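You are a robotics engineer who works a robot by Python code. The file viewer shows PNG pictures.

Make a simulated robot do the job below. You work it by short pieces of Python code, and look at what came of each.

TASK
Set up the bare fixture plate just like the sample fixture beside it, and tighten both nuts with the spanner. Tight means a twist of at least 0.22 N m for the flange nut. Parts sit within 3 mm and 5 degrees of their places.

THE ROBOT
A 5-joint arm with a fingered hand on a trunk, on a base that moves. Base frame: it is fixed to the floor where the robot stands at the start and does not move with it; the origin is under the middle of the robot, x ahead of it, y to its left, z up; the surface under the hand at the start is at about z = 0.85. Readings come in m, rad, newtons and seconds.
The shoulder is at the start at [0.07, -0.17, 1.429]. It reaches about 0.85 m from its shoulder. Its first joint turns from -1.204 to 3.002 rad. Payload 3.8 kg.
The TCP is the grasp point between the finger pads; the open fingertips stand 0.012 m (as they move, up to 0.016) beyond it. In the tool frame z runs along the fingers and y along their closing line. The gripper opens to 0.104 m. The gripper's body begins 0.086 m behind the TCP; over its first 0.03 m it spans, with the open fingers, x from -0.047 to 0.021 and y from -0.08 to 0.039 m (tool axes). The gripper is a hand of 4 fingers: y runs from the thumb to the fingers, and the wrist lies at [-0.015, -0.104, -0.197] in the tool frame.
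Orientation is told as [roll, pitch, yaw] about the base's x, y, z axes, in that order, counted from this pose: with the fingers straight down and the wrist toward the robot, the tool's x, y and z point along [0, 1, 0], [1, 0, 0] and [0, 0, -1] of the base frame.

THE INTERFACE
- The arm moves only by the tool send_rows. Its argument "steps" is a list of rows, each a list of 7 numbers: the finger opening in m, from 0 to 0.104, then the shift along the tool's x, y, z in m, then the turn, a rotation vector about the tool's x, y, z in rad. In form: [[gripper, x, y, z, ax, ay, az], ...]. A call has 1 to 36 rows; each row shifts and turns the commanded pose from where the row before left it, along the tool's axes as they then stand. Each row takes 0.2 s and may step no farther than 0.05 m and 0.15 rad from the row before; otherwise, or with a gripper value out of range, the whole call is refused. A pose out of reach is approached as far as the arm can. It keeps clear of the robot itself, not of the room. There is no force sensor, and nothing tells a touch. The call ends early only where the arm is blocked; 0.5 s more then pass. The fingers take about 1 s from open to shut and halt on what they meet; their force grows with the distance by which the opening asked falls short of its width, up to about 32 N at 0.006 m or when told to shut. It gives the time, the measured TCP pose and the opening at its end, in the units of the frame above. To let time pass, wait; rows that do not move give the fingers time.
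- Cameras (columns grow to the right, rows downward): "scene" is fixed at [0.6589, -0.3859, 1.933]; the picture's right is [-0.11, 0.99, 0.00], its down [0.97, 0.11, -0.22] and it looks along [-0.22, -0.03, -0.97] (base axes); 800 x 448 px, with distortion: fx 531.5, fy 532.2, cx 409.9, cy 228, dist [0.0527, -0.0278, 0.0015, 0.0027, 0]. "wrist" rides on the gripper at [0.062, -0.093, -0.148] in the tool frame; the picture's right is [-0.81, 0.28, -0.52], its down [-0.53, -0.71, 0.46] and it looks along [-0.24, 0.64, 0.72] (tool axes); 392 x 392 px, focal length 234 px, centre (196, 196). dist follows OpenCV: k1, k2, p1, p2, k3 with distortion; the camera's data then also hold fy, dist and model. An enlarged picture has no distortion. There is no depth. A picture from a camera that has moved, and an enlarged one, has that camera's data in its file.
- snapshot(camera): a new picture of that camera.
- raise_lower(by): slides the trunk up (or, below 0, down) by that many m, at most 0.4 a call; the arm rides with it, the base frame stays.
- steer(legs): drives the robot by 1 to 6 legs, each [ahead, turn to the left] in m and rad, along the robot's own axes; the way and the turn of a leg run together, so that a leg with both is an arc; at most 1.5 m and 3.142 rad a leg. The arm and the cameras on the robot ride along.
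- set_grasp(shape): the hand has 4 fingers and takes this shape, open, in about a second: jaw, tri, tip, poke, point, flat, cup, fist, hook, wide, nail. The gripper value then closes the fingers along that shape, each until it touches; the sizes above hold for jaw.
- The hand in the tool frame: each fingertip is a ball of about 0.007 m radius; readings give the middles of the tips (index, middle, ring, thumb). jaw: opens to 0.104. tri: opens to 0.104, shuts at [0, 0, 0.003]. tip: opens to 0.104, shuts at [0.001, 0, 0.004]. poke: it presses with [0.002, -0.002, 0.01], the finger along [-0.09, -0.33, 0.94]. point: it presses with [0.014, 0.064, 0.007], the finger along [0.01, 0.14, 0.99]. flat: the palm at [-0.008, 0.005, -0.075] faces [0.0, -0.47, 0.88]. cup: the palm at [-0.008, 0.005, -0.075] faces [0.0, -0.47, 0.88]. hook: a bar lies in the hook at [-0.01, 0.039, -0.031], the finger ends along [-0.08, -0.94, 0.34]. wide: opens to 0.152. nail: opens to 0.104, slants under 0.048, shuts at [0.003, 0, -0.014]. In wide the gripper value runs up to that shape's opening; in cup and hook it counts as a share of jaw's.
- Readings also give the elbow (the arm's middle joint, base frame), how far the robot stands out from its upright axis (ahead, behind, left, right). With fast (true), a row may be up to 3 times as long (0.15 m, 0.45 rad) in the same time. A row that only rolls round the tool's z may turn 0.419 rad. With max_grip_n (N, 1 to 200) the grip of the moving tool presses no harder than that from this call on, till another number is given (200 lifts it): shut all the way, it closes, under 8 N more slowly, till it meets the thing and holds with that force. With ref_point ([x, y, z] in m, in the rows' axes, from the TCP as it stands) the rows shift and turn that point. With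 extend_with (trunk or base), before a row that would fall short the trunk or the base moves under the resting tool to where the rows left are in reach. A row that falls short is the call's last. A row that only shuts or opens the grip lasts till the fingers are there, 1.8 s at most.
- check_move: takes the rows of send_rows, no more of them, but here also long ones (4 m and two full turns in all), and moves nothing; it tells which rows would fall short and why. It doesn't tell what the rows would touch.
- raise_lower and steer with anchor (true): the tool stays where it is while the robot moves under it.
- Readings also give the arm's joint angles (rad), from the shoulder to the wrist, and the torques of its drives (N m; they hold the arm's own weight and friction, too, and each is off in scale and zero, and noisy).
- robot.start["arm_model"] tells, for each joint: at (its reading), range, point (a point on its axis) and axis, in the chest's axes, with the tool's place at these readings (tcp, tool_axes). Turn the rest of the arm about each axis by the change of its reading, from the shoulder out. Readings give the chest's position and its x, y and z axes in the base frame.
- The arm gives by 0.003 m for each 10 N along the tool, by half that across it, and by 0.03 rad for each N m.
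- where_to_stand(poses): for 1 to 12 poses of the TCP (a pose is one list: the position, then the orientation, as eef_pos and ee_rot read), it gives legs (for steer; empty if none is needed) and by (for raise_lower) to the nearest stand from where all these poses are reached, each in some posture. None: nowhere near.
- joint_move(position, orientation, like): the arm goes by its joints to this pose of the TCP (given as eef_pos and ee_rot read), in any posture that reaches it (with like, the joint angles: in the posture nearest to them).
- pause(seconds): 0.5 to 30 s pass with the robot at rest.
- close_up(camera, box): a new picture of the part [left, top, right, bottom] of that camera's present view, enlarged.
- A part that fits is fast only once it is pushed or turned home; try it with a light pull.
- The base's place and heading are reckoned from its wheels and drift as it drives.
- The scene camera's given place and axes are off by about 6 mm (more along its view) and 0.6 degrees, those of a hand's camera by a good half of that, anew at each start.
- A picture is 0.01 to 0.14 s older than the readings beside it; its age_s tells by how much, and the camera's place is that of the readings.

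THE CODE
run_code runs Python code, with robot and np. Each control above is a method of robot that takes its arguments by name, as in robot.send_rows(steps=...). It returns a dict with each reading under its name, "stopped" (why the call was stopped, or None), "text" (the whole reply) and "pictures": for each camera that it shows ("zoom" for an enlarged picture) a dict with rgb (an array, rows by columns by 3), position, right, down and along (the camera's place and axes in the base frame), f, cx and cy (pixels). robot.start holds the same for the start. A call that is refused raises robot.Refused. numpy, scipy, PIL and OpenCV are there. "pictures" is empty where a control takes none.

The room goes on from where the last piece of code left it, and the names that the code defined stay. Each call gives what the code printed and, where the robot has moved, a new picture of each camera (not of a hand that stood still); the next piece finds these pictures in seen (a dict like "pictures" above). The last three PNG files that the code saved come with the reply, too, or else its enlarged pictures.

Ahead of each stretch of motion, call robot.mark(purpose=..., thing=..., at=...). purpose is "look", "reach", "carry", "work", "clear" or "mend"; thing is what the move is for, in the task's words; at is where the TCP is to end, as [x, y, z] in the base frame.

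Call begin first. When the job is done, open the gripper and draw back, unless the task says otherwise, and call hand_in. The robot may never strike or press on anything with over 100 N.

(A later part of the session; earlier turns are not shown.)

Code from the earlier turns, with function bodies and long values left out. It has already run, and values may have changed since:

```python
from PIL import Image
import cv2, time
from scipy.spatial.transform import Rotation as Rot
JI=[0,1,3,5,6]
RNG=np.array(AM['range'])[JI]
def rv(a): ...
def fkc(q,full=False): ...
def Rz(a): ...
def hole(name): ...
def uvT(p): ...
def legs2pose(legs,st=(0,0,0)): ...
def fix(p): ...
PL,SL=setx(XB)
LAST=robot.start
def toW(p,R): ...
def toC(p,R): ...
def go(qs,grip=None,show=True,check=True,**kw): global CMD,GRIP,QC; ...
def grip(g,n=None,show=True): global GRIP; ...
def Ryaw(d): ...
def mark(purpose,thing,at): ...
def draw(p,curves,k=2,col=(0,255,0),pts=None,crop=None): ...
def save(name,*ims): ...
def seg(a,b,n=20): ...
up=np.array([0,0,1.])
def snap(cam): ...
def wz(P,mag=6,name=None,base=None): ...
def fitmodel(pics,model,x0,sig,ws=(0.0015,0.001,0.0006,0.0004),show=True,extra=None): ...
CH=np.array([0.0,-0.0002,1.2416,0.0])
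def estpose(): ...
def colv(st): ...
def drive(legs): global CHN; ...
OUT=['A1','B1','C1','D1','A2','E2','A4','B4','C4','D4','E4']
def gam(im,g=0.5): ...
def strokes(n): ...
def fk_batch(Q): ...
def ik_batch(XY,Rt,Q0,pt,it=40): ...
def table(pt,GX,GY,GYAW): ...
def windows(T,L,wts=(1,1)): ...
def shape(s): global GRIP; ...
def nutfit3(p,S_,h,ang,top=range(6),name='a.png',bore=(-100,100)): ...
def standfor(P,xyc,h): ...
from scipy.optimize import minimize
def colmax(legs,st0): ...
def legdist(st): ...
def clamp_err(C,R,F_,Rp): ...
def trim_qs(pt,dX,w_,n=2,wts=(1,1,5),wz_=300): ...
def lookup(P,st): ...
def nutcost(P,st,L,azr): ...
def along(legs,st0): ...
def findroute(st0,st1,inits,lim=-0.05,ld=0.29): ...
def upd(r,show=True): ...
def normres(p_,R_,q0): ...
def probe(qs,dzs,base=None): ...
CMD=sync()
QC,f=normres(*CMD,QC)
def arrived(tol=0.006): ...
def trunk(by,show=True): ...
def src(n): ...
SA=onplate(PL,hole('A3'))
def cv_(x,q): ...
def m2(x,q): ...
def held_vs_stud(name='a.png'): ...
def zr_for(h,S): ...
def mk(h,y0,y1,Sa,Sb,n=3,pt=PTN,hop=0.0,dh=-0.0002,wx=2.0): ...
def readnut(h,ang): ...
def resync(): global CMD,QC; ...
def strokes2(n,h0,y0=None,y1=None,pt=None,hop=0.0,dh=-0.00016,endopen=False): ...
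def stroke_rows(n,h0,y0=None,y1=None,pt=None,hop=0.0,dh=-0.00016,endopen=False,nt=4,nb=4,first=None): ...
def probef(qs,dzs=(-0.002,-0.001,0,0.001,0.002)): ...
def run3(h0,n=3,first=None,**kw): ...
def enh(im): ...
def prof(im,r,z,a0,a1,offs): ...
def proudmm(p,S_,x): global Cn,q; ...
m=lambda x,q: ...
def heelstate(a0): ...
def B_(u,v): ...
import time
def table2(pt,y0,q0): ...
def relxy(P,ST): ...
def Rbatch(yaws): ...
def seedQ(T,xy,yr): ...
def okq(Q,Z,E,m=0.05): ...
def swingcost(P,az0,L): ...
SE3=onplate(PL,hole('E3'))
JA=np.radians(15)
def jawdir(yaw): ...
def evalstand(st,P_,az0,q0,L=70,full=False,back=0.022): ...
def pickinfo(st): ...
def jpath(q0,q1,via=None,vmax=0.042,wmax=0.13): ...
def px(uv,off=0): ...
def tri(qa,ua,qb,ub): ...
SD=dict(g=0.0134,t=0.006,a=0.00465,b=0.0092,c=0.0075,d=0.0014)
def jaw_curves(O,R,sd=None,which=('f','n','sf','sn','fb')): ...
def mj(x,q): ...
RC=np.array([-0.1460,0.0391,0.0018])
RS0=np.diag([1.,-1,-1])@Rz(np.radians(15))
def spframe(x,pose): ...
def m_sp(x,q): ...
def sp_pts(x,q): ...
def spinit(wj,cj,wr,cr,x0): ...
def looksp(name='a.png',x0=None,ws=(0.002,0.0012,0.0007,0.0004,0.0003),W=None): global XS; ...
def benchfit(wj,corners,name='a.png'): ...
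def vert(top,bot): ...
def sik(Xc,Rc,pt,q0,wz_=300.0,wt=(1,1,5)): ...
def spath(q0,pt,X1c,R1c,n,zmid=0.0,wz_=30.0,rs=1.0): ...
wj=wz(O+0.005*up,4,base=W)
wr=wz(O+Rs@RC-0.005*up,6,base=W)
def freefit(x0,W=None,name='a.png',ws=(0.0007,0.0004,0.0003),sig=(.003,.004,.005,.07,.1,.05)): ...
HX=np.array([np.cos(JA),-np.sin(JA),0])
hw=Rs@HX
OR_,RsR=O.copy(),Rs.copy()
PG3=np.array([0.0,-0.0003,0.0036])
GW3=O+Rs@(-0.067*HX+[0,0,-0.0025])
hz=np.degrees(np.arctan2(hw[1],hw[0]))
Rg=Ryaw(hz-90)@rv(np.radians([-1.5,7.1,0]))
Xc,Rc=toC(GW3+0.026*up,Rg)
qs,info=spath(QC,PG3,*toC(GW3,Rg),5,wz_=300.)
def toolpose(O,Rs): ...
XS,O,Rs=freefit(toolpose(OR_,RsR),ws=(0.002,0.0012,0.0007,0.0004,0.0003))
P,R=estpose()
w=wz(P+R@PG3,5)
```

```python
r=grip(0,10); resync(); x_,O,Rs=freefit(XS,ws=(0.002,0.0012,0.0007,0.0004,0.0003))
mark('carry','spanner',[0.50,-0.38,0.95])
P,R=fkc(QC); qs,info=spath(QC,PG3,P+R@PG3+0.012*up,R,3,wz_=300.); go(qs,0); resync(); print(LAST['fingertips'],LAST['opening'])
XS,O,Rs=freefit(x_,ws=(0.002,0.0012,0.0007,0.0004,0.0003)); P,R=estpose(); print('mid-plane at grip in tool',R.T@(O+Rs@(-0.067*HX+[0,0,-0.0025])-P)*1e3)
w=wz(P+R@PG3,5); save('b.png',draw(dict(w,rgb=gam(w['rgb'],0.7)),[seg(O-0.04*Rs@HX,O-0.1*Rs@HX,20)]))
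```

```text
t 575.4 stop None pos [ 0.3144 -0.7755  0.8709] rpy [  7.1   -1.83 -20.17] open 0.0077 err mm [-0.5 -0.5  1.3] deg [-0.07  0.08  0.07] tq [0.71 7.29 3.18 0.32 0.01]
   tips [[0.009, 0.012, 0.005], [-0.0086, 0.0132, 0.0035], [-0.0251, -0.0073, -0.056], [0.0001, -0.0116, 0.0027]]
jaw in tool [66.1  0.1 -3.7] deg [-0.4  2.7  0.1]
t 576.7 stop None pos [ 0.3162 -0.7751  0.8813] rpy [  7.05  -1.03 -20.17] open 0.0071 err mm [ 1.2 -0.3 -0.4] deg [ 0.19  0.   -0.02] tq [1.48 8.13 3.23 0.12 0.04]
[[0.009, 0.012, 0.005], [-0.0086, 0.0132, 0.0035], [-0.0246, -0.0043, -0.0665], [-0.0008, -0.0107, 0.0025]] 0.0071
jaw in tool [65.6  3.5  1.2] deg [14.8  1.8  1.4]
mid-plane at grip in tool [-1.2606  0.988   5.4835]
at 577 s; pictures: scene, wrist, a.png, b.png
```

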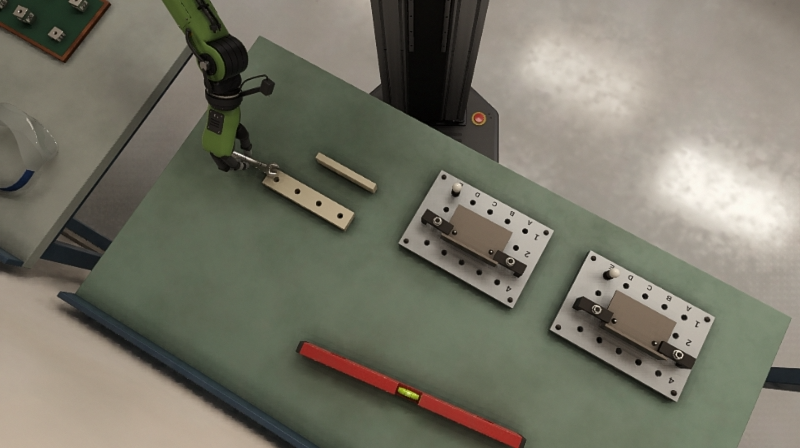

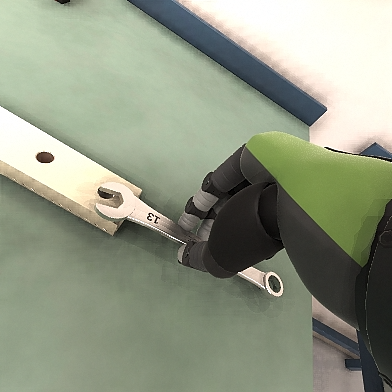

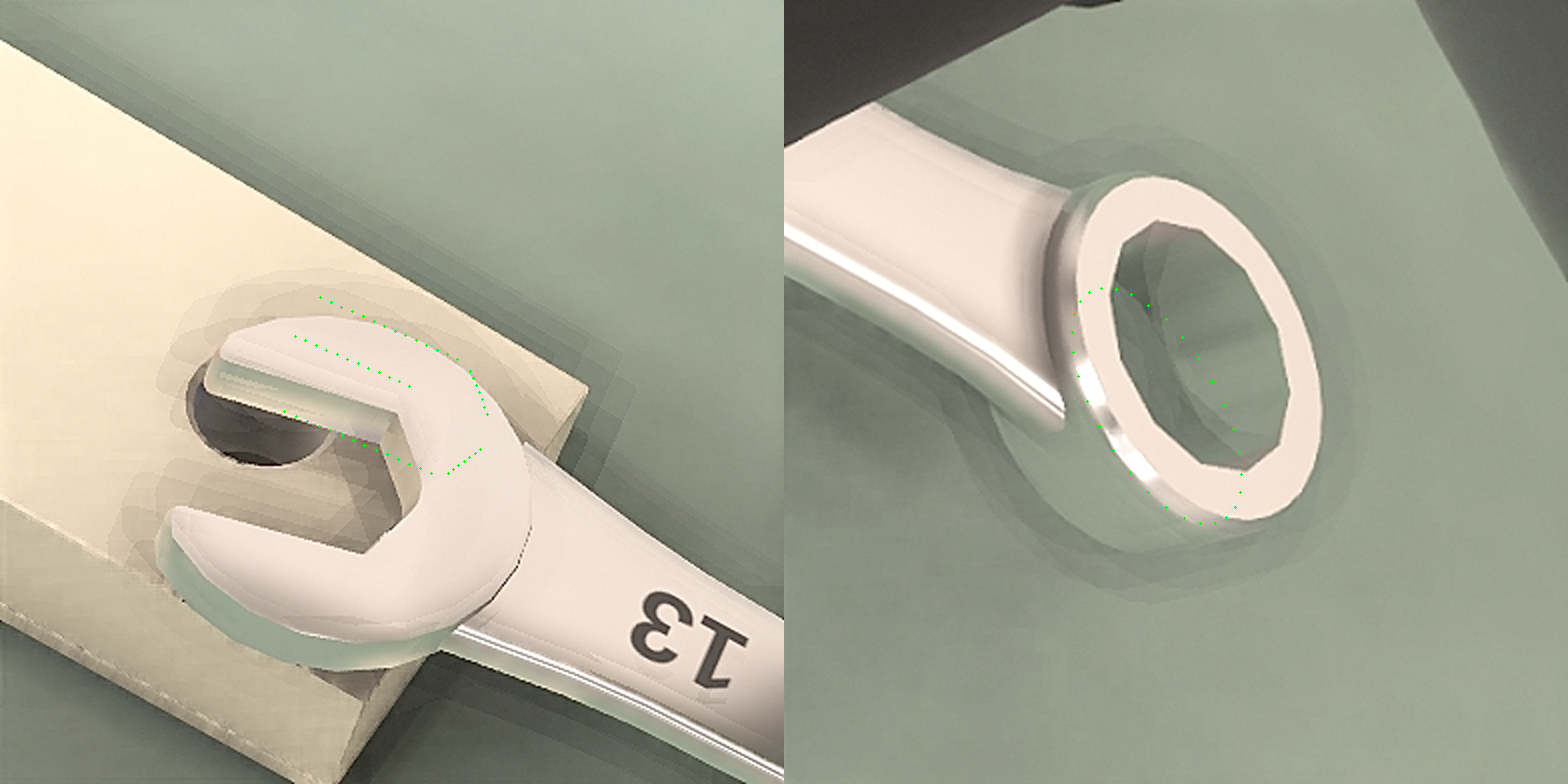

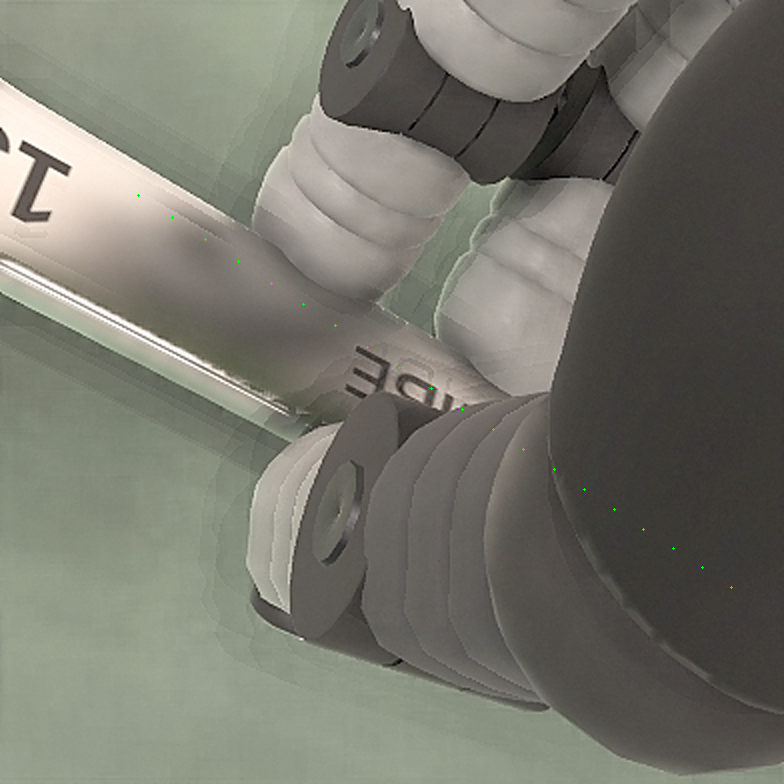

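```python
W=snap('wrist'); P,R=estpose(); O,Rs=spframe(x_,(P,R)); wj=wz(O,4.5,base=W); wr=wz(O+Rs@RC,7,base=W)
XS=spinit(wj,[(222,357),(400,414),(368,553),(182,506)],wr,(1200-784,346),x_)
XS,O,Rs=freefit(XS,ws=(0.0005,0.0003)); print('mid-plane at grip in tool',R.T@(O+Rs@(-0.067*HX+[0,0,-0.0025])-P)*1e3,'jaw top',O,'ring top',O+Rs@RC)
w=wz(P+R@PG3,5); save('b.png',draw(dict(w,rgb=gam(w['rgb'],0.7)),[seg(O-0.04*Rs@HX,O-0.1*Rs@HX,20)]))
```

```text
[ 0.4  0.7 -0.3 -0.9  0.1  1.2 -0.3 -0.9  0.  -0.1  0.5]
jaw in tool [67.6 -5.3  1.9] deg [ 3.1 -0.8 -2.6]
mid-plane at grip in tool [ 0.6409 -2.4243  3.5336] jaw top [ 0.3334 -0.71    0.8877] ring top [ 0.2884 -0.8535  0.873 ]
at 577 s; pictures: a.png, b.png
```

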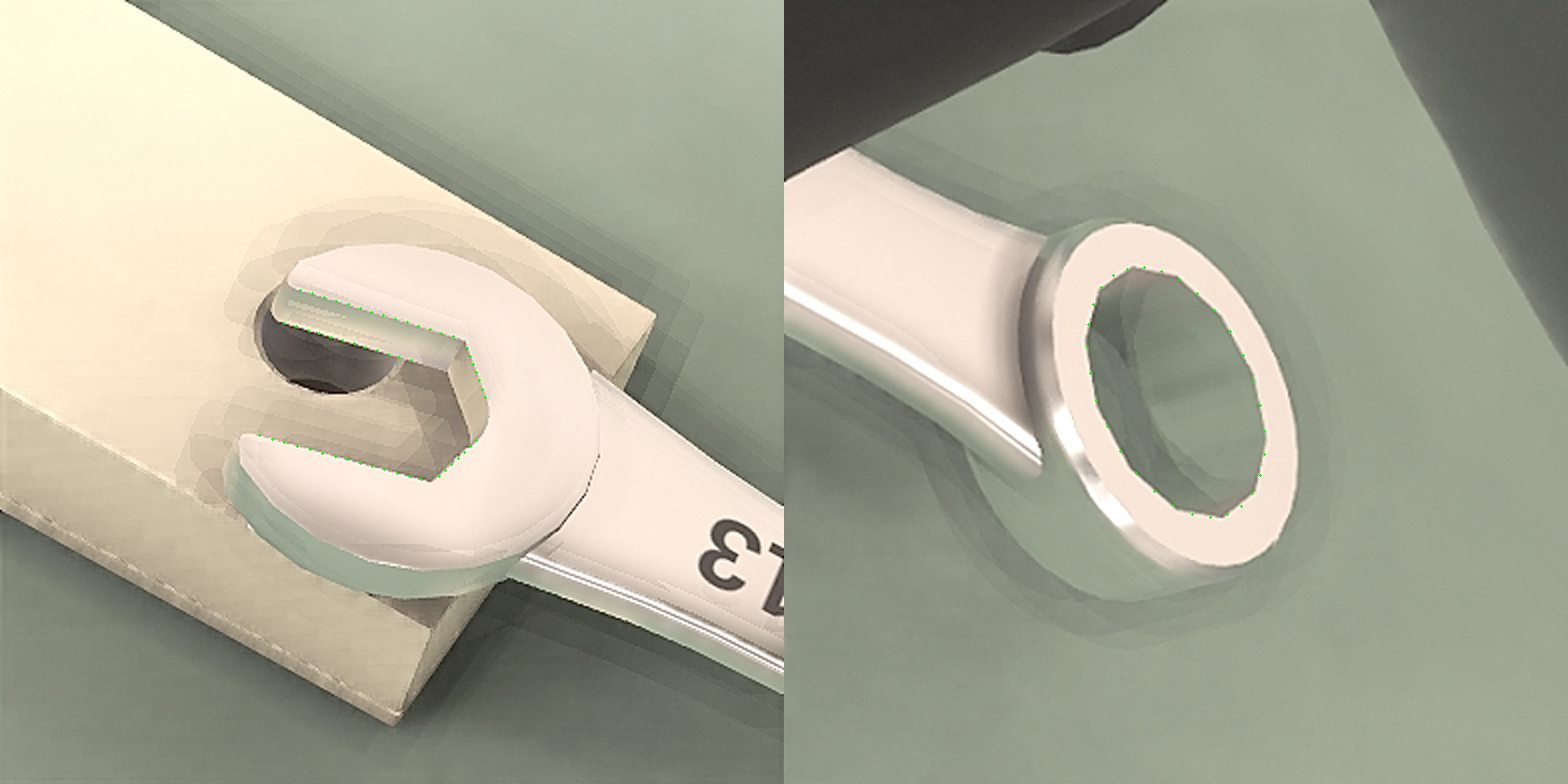

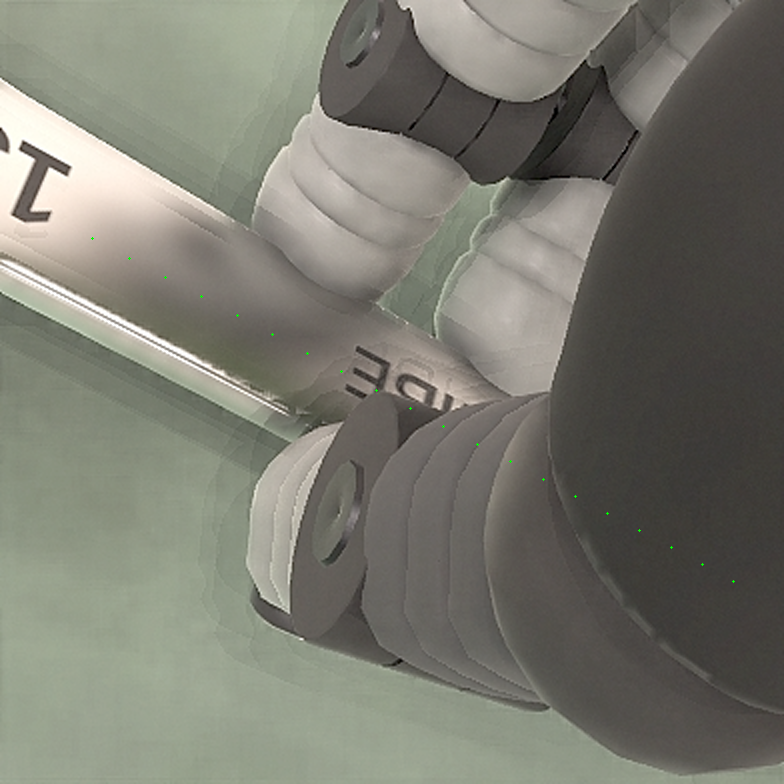

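```python
P,R=estpose(); w7=wz(P+R@np.array([0.006,0.008,0.003]),9); q=fix(w7); o=R.T@(q['position']-P)
def ballsil(c,r=0.007,n=40):
    v_=c-o; v_/=np.linalg.norm(v_); a=np.cross(v_,[0,0,1.]); a/=np.linalg.norm(a); b=np.cross(v_,a); t=np.linspace(0,2*np.pi,n,endpoint=False); return P+(c+r*(np.cos(t)[:,None]*a+np.sin(t)[:,None]*b))@R.T
im=draw(dict(w7,rgb=gam(w7['rgb'],0.8)),[ballsil(np.array(t_)) for t_ in (LAST['fingertips'][0],LAST['fingertips'][1],LAST['fingertips'][3])],k=3); save('a.png',im)
```

```text
at 577 s; pictures: a.png
```

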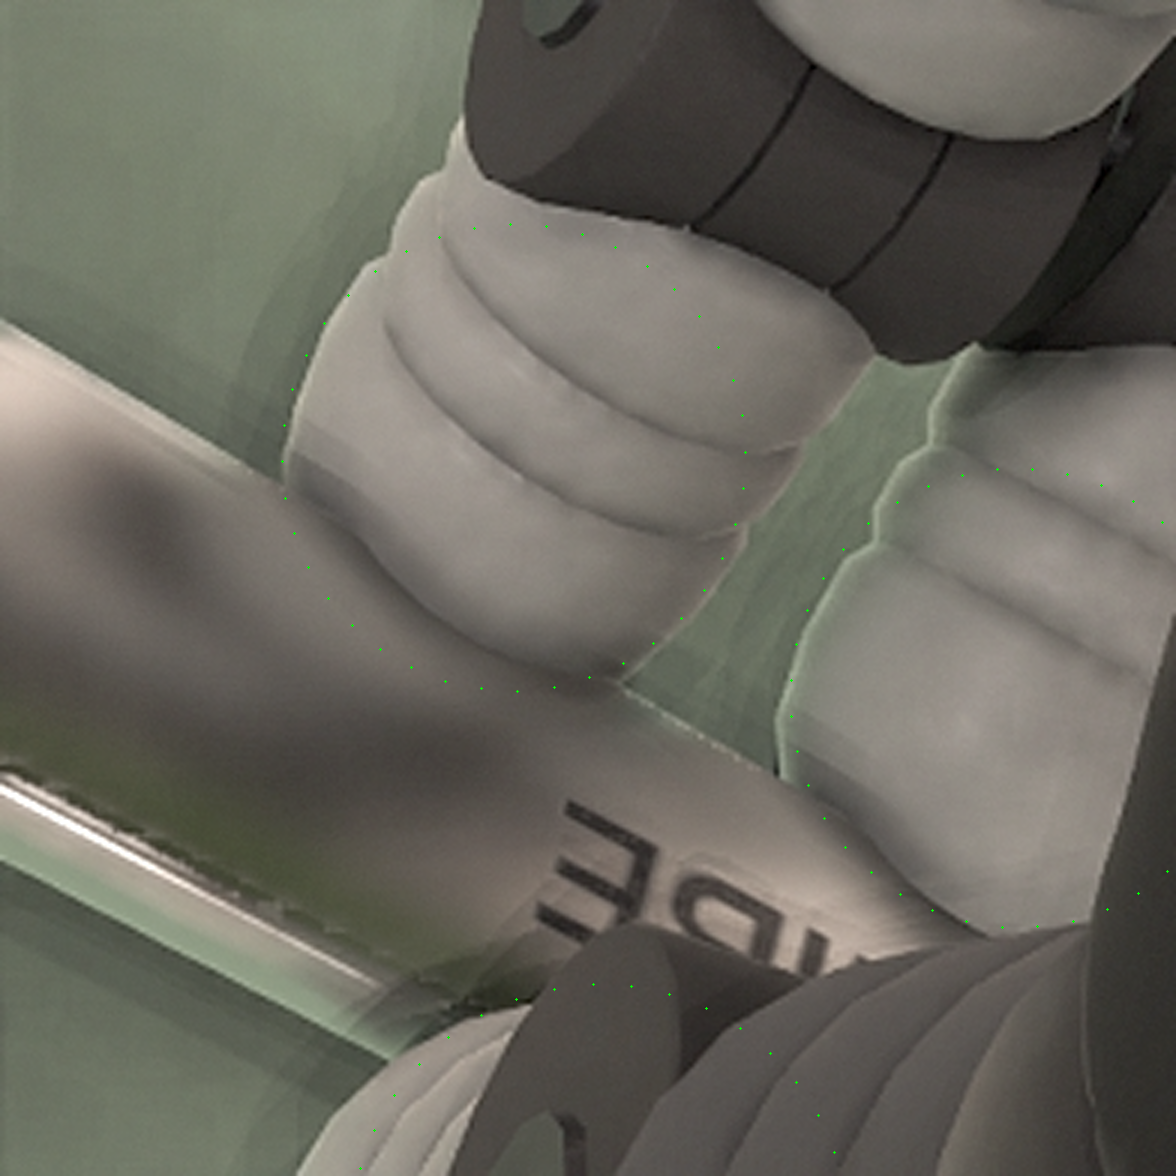

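```python
RC=RC*1.008
for k in 'abcd': SD[k]*=1.008
SD['g']=0.0137
XS,O,Rs=freefit(XS,ws=(0.0007,0.0005,0.0003)); print('mid-plane at grip in tool',R.T@(O+Rs@(-0.067*HX+[0,0,-0.0025])-P)*1e3); XSH=[(LAST['time'],XS.copy())]
def Rtool(jawdeg,xs=None):
    """tool axes for a level spanner whose jaw opens toward jawdeg"""
    xs=XS if xs is None else xs; return Rz(np.radians(jawdeg))@(rv(xs[3:])@RS0).T
def keyposes(P_,j0,L,back=0.020,n=8):
    js=j0-np.linspace(0,L,n); out=[(np.array(P_[:2]),j) for j in js]
    return out+[(P_[:2]-back*np.array([np.cos(np.radians(j)),np.sin(np.radians(j))]),j) for j in js[[0,n//2,n-1]]]
def evalst2(st,P_,j0,L,zr,q0,full=False):
    A=Rz(st[2]); q_=np.array(q0); E=[]; Qs=[]
    for i,(xy_,j) in enumerate(keyposes(P_,j0,L,n=6)):
        Xc=np.r_[A[:2,:2].T@(xy_-st[:2]),zr]; q_,w_,d_=sik(Xc,A.T@Rtool(j),XS[:3],Qs[[0,3,5][i-6]] if i>=6 else q_); E.append(np.r_[w_,np.linalg.norm(d_)]); Qs.append(q_)
    E=np.array(E)
    if full: return E,np.array(Qs)
    return np.linalg.norm(E,axis=1).max()
JE=31+120   # the jaw opens toward 151 deg, the handle points to -44 deg
stP=np.array([CH[0],CH[1],CH[3]]); t0=time.time()
f=lambda x_:evalst2(np.r_[legs2pose([[-x_[0],0]],stP)[:2],x_[1]],SE3,JE,70,x_[2],[-0.9,1.33,1.77,-0.33,1.5])
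x0=np.array([0.087,np.radians(59.5),-0.50]); s=minimize(f,x0,method='Nelder-Mead',options=dict(maxfev=90,initial_simplex=x0+np.vstack([np.zeros(3),np.diag([0.012,0.04,0.02])]))); print(s.x,np.degrees(s.x[1]),s.fun,time.time()-t0)
stE=np.r_[legs2pose([[-s.x[0],0]],stP)[:2],s.x[1]]; E,Qs=evalst2(stE,SE3,JE,70,s.x[2],[-0.9,1.33,1.77,-0.33,1.5],True); print(np.c_[E,Qs].round(2),uvT(stE),legdist(stE),colv(stE)); sE=s.x.copy()
```

```text
jaw in tool [67.7 -4.4  3.5] deg [ 2.7 -1.  -2.5]
mid-plane at grip in tool [ 0.6968 -1.5539  4.9663]
[ 0.1142  1.0517 -0.4926] 60.257537169830705 0.8565550489511912 12.912099123001099
[[-0.61 -0.09  0.01  0.   -0.83  1.27  1.7  -0.31  1.5 ]
 [ 0.83 -0.19  0.    0.   -0.85  1.26  1.81 -0.57  1.68]
 [-0.06  0.02 -0.    0.   -0.81  1.16  1.9  -0.83  1.77]
 [-0.82  0.22 -0.    0.   -0.72  1.02  1.98 -1.1   1.79]
 [-0.41  0.07  0.    0.   -0.61  0.88  2.02 -1.36  1.82]
 [ 0.85 -0.13 -0.    0.   -0.49  0.76  2.02 -1.6   1.87]
 [-0.83 -0.19  0.01  0.   -0.83  1.28  1.63 -0.25  1.51]
 [-0.6   0.25 -0.    0.   -0.81  1.11  1.96 -1.04  1.91]
 [-0.13  0.03  0.    0.   -0.57  0.8   2.04 -1.57  1.94]] [-0.4588 -0.282 ] 0.3384627376286456 -0.16107419160435896
at 577 s; pictures: a.png
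```

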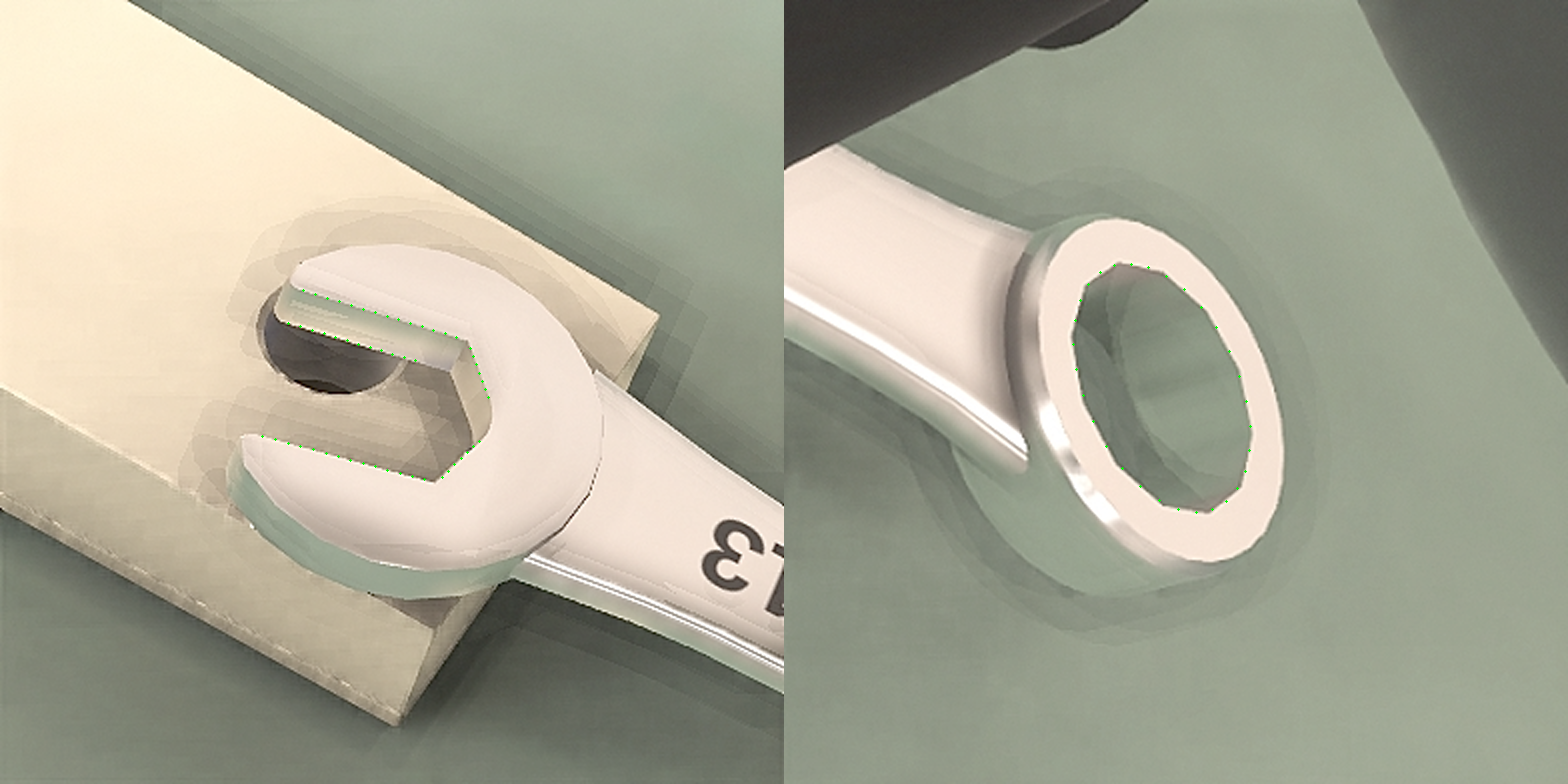

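```python
print(CH,np.degrees(CH[3]),QC,toW(*CMD)[0],SE3,SA,PL)
print(LAST['text'][-1500:])
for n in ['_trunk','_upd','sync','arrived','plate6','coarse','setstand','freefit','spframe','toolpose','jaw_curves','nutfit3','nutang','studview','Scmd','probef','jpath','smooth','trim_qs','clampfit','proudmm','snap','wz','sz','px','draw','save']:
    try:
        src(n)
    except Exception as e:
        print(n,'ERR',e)
```

```text
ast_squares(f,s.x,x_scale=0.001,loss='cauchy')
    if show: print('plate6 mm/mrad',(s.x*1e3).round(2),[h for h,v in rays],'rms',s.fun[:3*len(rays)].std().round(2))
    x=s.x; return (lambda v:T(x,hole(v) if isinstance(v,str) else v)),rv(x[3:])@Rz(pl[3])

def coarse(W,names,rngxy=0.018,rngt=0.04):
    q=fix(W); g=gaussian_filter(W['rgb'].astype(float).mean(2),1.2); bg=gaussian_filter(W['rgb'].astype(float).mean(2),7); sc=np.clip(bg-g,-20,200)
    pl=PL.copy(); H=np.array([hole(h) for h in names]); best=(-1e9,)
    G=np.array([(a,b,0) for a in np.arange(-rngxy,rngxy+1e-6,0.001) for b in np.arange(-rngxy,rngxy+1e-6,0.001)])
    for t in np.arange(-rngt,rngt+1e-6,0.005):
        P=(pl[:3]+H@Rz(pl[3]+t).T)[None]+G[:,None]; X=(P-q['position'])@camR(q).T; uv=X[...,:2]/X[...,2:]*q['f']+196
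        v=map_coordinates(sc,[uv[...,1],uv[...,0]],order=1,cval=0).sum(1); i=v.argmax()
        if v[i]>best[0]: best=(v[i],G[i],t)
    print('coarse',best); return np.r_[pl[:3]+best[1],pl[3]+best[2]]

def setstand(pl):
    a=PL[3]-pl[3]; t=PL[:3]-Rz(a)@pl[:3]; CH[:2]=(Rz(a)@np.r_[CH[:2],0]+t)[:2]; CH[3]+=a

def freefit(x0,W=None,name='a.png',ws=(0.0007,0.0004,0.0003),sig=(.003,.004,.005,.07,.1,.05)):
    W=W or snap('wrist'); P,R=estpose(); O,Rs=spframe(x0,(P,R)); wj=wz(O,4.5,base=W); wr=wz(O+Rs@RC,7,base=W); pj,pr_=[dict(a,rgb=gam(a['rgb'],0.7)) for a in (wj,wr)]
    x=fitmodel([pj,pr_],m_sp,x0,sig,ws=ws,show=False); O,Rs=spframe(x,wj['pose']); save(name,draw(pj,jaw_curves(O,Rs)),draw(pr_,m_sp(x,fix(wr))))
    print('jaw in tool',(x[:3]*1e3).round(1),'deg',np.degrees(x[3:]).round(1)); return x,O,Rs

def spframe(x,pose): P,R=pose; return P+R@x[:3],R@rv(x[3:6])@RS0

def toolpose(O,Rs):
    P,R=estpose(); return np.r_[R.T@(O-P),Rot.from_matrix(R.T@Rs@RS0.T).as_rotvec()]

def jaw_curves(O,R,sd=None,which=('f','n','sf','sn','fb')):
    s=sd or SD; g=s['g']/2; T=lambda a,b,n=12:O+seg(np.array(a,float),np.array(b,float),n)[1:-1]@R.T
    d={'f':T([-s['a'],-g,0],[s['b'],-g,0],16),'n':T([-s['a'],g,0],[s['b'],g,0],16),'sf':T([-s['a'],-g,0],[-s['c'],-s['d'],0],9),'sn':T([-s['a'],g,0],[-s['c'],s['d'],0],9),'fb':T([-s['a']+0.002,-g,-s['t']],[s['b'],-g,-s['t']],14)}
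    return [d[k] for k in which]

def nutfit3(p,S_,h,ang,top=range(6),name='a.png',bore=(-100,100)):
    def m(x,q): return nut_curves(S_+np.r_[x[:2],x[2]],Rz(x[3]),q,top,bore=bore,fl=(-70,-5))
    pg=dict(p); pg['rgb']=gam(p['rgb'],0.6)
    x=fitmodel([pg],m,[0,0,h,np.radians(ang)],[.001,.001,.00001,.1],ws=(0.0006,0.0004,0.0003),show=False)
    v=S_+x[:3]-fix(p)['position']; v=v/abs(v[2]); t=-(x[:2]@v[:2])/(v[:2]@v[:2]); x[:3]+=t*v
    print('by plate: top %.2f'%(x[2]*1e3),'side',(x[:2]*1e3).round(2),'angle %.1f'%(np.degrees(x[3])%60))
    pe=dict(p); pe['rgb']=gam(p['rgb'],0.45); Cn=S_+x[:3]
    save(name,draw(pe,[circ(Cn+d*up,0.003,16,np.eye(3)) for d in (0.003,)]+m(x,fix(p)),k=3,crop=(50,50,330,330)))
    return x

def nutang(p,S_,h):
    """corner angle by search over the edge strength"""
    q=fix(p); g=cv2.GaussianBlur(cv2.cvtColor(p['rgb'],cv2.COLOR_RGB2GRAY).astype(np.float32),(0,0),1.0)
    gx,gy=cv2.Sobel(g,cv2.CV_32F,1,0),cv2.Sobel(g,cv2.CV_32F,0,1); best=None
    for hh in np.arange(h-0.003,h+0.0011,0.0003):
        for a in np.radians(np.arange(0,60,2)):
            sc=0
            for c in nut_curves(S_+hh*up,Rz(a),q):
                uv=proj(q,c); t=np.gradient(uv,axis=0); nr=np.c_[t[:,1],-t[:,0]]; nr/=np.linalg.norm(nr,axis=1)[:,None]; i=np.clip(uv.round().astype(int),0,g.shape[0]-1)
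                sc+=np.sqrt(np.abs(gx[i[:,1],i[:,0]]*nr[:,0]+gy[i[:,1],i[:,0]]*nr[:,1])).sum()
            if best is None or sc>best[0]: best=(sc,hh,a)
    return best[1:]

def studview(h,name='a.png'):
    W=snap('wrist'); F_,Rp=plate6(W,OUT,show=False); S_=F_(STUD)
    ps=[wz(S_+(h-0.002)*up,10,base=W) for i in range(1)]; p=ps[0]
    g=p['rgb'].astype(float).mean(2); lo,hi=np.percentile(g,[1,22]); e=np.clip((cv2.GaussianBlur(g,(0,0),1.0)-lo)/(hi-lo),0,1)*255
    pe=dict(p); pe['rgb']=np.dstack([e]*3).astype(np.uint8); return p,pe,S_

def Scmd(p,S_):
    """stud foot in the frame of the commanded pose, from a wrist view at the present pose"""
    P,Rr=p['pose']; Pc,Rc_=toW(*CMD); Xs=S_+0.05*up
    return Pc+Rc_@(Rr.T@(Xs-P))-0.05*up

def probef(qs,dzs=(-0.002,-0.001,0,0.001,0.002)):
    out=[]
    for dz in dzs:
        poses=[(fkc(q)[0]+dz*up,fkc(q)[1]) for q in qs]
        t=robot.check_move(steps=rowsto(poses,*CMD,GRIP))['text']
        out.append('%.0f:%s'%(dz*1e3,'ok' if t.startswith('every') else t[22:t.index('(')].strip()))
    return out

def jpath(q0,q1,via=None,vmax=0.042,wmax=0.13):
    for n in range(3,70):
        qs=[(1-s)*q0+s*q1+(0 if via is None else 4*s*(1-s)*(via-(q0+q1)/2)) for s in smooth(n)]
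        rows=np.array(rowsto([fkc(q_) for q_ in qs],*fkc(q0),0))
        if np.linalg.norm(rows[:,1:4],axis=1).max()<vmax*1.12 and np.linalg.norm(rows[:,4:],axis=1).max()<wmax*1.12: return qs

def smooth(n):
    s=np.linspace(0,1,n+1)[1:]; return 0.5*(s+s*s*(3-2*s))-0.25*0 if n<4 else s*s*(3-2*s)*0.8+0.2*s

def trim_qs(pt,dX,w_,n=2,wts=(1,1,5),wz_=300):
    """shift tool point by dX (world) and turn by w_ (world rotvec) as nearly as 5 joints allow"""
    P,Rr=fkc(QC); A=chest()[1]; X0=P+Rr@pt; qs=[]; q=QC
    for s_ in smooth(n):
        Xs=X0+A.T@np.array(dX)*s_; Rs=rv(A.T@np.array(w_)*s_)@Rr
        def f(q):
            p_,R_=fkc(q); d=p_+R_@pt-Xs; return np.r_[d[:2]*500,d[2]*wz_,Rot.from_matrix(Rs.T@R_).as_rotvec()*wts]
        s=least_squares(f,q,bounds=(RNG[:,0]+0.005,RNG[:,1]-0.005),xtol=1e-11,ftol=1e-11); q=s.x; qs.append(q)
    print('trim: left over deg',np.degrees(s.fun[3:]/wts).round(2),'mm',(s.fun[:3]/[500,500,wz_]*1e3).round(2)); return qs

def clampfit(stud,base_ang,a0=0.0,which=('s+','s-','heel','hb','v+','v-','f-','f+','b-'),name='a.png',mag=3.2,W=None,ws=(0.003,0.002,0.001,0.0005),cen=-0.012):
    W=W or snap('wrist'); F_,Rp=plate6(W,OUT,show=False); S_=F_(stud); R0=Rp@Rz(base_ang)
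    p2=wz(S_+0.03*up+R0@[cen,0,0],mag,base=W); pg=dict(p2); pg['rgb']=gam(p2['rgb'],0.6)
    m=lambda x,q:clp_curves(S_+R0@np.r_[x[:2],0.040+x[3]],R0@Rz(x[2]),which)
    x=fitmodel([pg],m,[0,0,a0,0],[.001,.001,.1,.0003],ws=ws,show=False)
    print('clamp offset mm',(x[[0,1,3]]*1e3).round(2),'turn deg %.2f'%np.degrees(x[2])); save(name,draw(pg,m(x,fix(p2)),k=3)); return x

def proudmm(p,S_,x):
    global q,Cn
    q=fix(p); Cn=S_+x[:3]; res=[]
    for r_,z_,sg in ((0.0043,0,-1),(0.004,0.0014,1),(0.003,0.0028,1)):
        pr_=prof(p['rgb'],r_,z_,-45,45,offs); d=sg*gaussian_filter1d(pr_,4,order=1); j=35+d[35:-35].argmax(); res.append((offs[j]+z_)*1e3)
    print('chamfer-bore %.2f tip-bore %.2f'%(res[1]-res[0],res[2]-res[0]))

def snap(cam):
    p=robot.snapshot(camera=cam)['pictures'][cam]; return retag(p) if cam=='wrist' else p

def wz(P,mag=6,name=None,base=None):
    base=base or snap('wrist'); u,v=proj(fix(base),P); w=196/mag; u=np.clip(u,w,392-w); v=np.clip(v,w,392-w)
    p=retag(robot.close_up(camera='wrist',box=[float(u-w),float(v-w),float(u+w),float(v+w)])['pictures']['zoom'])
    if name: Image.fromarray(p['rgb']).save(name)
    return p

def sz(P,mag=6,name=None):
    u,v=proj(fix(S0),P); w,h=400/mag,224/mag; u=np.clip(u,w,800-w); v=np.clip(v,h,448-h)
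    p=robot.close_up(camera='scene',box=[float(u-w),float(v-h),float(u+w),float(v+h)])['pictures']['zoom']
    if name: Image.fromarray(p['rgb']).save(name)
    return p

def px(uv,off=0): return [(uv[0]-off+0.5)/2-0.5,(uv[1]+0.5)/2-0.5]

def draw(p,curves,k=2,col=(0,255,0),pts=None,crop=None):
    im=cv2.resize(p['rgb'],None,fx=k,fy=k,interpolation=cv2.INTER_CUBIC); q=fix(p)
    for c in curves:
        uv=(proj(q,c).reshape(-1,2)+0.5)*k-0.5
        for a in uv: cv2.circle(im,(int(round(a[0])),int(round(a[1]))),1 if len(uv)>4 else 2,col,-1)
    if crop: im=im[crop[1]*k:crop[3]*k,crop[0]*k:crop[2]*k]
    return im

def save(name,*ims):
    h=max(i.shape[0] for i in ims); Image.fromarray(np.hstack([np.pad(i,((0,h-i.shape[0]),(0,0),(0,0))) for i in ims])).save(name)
at 577 s; pictures: none, as the robot has not moved
```

```python
print(CH,np.degrees(CH[3]),QC,toW(*CMD)[0],SE3,SA,PL)
print(LAST['text'][-1500:])
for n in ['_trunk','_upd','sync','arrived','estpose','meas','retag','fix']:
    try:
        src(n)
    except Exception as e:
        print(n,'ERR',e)
print(OUT,JI,SD,RC)
sc=snap('scene'); Image.fromarray(sc['rgb']).save('s.png')
W=snap('wrist'); save('w.png',cv2.resize(W['rgb'],None,fx=2,fy=2))
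```

```text
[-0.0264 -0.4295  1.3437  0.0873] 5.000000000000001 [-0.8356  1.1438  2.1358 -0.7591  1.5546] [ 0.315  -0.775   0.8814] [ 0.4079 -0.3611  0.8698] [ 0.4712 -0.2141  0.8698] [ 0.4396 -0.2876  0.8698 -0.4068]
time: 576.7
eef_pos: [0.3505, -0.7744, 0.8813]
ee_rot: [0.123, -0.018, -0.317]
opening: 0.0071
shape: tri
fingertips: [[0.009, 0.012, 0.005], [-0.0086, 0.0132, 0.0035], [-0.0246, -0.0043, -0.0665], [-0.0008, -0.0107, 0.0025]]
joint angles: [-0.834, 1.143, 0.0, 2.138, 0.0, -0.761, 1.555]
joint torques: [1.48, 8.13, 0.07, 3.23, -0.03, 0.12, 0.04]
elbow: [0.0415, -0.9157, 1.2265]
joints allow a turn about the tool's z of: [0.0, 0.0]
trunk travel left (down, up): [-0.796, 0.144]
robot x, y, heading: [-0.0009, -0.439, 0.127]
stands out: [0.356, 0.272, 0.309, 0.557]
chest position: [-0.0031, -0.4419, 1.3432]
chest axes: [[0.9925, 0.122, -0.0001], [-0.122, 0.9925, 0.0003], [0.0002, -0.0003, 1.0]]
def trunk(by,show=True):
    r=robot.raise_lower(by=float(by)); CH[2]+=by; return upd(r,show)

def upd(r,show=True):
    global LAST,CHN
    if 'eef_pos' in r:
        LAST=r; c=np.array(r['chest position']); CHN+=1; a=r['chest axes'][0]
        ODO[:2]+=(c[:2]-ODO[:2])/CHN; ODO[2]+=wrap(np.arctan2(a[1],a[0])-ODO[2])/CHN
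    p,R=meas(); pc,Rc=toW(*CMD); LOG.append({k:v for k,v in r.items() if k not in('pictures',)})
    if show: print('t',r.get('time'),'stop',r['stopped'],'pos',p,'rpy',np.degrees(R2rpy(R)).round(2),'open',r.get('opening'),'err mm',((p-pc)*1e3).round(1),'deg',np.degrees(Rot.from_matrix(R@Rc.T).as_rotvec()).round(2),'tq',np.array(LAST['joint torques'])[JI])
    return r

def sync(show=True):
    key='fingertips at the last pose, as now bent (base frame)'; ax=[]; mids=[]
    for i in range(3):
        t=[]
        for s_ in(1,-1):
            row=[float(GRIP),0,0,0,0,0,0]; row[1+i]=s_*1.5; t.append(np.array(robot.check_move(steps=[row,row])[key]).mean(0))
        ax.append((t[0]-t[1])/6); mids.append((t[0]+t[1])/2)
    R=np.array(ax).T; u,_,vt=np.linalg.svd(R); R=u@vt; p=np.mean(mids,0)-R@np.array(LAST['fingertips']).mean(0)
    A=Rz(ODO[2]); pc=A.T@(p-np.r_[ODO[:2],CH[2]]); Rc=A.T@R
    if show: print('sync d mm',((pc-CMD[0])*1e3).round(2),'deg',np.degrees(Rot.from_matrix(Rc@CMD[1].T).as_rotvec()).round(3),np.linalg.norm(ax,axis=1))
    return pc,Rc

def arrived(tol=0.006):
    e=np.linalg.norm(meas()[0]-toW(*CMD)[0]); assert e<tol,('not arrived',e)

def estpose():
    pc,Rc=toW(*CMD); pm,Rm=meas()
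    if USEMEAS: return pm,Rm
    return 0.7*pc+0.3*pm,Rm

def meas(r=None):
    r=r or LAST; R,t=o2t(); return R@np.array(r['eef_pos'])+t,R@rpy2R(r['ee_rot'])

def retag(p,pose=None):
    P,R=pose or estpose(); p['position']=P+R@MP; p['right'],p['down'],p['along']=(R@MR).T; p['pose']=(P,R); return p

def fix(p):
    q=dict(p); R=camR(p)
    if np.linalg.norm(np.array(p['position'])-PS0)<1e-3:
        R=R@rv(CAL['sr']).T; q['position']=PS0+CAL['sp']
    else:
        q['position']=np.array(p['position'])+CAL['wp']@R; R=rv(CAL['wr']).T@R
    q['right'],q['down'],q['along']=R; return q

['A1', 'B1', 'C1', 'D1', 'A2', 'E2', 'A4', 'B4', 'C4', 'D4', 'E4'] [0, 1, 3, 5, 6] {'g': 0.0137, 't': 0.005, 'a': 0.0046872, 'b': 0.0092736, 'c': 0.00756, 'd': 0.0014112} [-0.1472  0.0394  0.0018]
at 577 s; pictures: s.png, w.png
```

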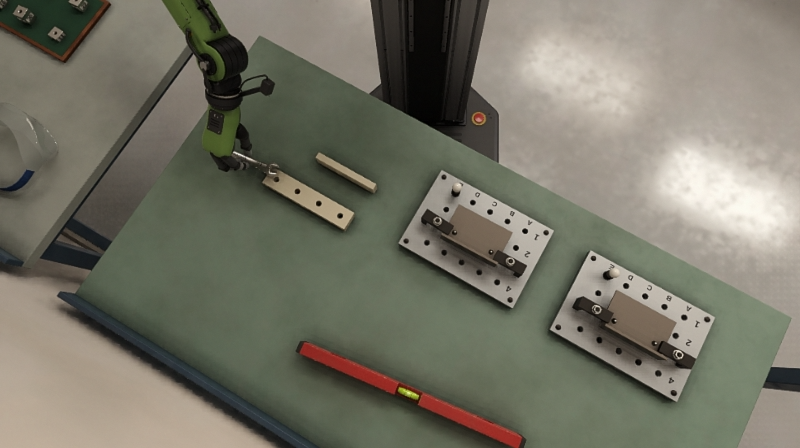

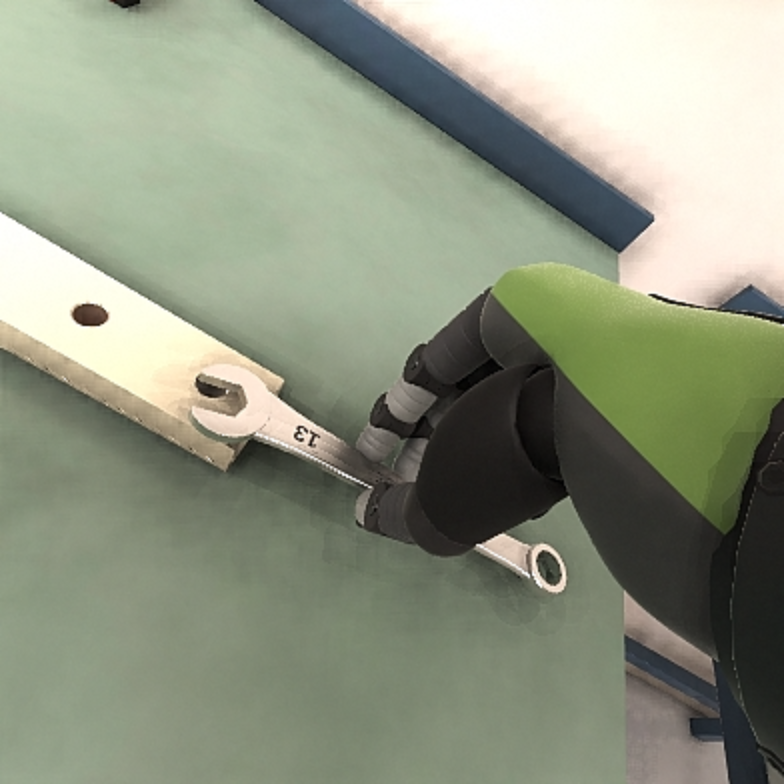

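```python
st0=np.array([CH[0],CH[1],CH[3]])
legs=[[-0.1142,0.0],[0.0,float(stE[2]-CH[3])]]
print(legs2pose(legs,st0),stE, along(legs,st0).max(0), along(legs,st0).min(0))
try:
    lg2=findroute(st0,stE,[[[-0.1,0.3],[0,0.6]],[[-0.12,0.9]],[[-0.06,0.0],[-0.05,0.9]]],lim=-0.045,ld=0.285)
except Exception as e: print(e)
Pc,Rc_=CMD
for h in ['E1','E3','A3','C2','B3','D3']: print(h,(PL[:3]+Rz(PL[3])@hole(h)).round(3))
for s in np.linspace(0,1,5):
    st=legs2pose([legs[0],[0,legs[1][1]*s]],st0); A=Rz(st[2]); P=A@Pc+np.r_[st[:2],1.41]; R=A@Rc_
    O,Rs=spframe(XS,(P,R)); print(P.round(3),O.round(3),(O+Rs@RC).round(3))
E,Qs=evalst2(stE,SE3,JE,70,-0.4926,[-0.83,1.27,1.70,-0.31,1.50],full=True); print(E.round(2)); print(Qs.round(3)); print(RNG)
```

```text
[-0.1402 -0.4395  1.0517] [-0.1401 -0.4395  1.0517] [-0.1611  0.3385] [-0.2651  0.2995]
[[-0.1142, 0.0006], [0.0001, 0.9638]] col -0.161 leg 0.299
E1 [ 0.334 -0.329  0.87 ]
E3 [ 0.408 -0.361  0.87 ]
A3 [ 0.471 -0.214  0.87 ]
C2 [ 0.403 -0.272  0.87 ]
B3 [ 0.455 -0.251  0.87 ]
D3 [ 0.424 -0.324  0.87 ]
[ 0.201 -0.785  0.948] [ 0.22  -0.72   0.952] [ 0.175 -0.865  0.938]
[ 0.274 -0.693  0.948] [ 0.277 -0.626  0.952] [ 0.267 -0.777  0.938]
[ 0.323 -0.587  0.948] [ 0.309 -0.521  0.952] [ 0.336 -0.67   0.938]
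[ 0.344 -0.473  0.948] [ 0.316 -0.411  0.952] [ 0.377 -0.55   0.938]
[ 0.338 -0.356  0.948] [ 0.296 -0.303  0.952] [ 0.389 -0.423  0.938]
[[-0.61 -0.09  0.01  0.  ]
 [ 0.83 -0.19  0.    0.  ]
 [-0.06  0.02 -0.    0.  ]
 [-0.82  0.22 -0.    0.  ]
 [-0.41  0.07  0.    0.  ]
 [ 0.85 -0.13 -0.    0.  ]
 [-0.83 -0.19  0.01  0.  ]
 [-0.6   0.25 -0.    0.  ]
 [-0.14  0.03  0.    0.  ]]
[[-0.831  1.267  1.698 -0.31   1.498]
 [-0.854  1.257  1.808 -0.571  1.681]
 [-0.813  1.16   1.904 -0.834  1.768]
 [-0.723  1.017  1.976 -1.102  1.795]
 [-0.611  0.876  2.015 -1.364  1.815]
 [-0.494  0.756  2.022 -1.598  1.867]
 [-0.829  1.281  1.631 -0.246  1.51 ]
 [-0.812  1.108  1.957 -1.039  1.914]
 [-0.573  0.802  2.044 -1.567  1.939]]
[[-1.1519  2.9671]
 [-0.4014  2.5656]
 [ 0.0349  2.5133]
 [-2.0071  2.0071]
 [-3.002   3.002 ]]
at 577 s; pictures: none, as the robot has not moved
```

```python
mark('carry','spanner',[0.338,-0.356,0.948])
trunk(1.410-CH[2]); resync()
x,O,Rs=freefit(XS); XS=x; XSH.append((LAST['time'],XS.copy()))
```

```text
t 578.0 stop None pos [ 0.3158 -0.7748  0.9478] rpy [  6.82  -1.03 -20.28] open 0.0071 err mm [0.8 0.2 0.1] deg [-0.02  0.08 -0.14] tq [1.09 8.14 3.62 0.11 0.11]
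jaw in tool [67.6 -4.3  3.5] deg [ 2.7 -0.9 -2.4]
at 578 s; pictures: scene, wrist, a.png
```

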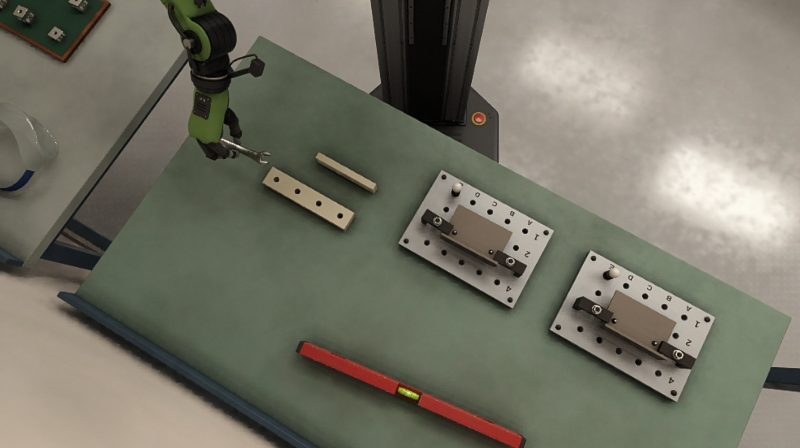

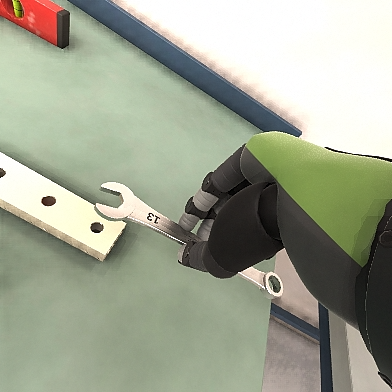

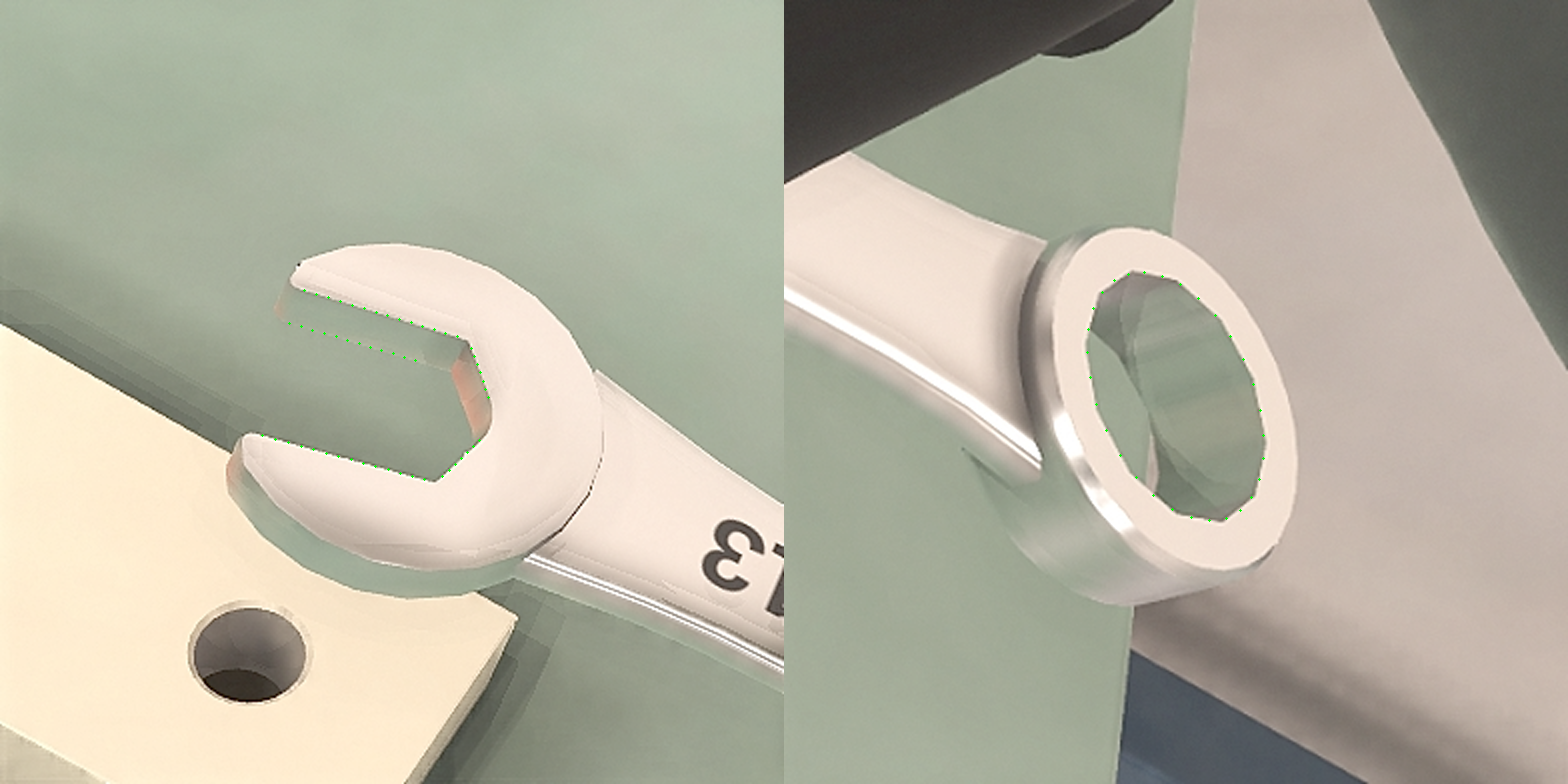

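```python
r=drive([[-0.1142,0.0],[0.0,float(stE[2]-CH[3])]]); print(r['chest position'],CH); resync()
x,O,Rs=freefit(XS); XS=x; XSH.append((LAST['time'],XS.copy()))
```

```text
t 581.8 stop None pos [ 0.3381 -0.355   0.9488] rpy [ 6.93 -1.09 35.07] open 0.0071 err mm [0.1 0.7 0.9] deg [ 0.03  0.06 -0.05] tq [1.59 7.42 3.27 0.29 0.04]
[-0.1182, -0.4549, 1.4097] [-0.1402 -0.4395  1.41    1.0517]
jaw in tool [67.6 -3.9  3.8] deg [ 2.7 -1.1 -2.3]
at 582 s; pictures: scene, wrist, a.png
```

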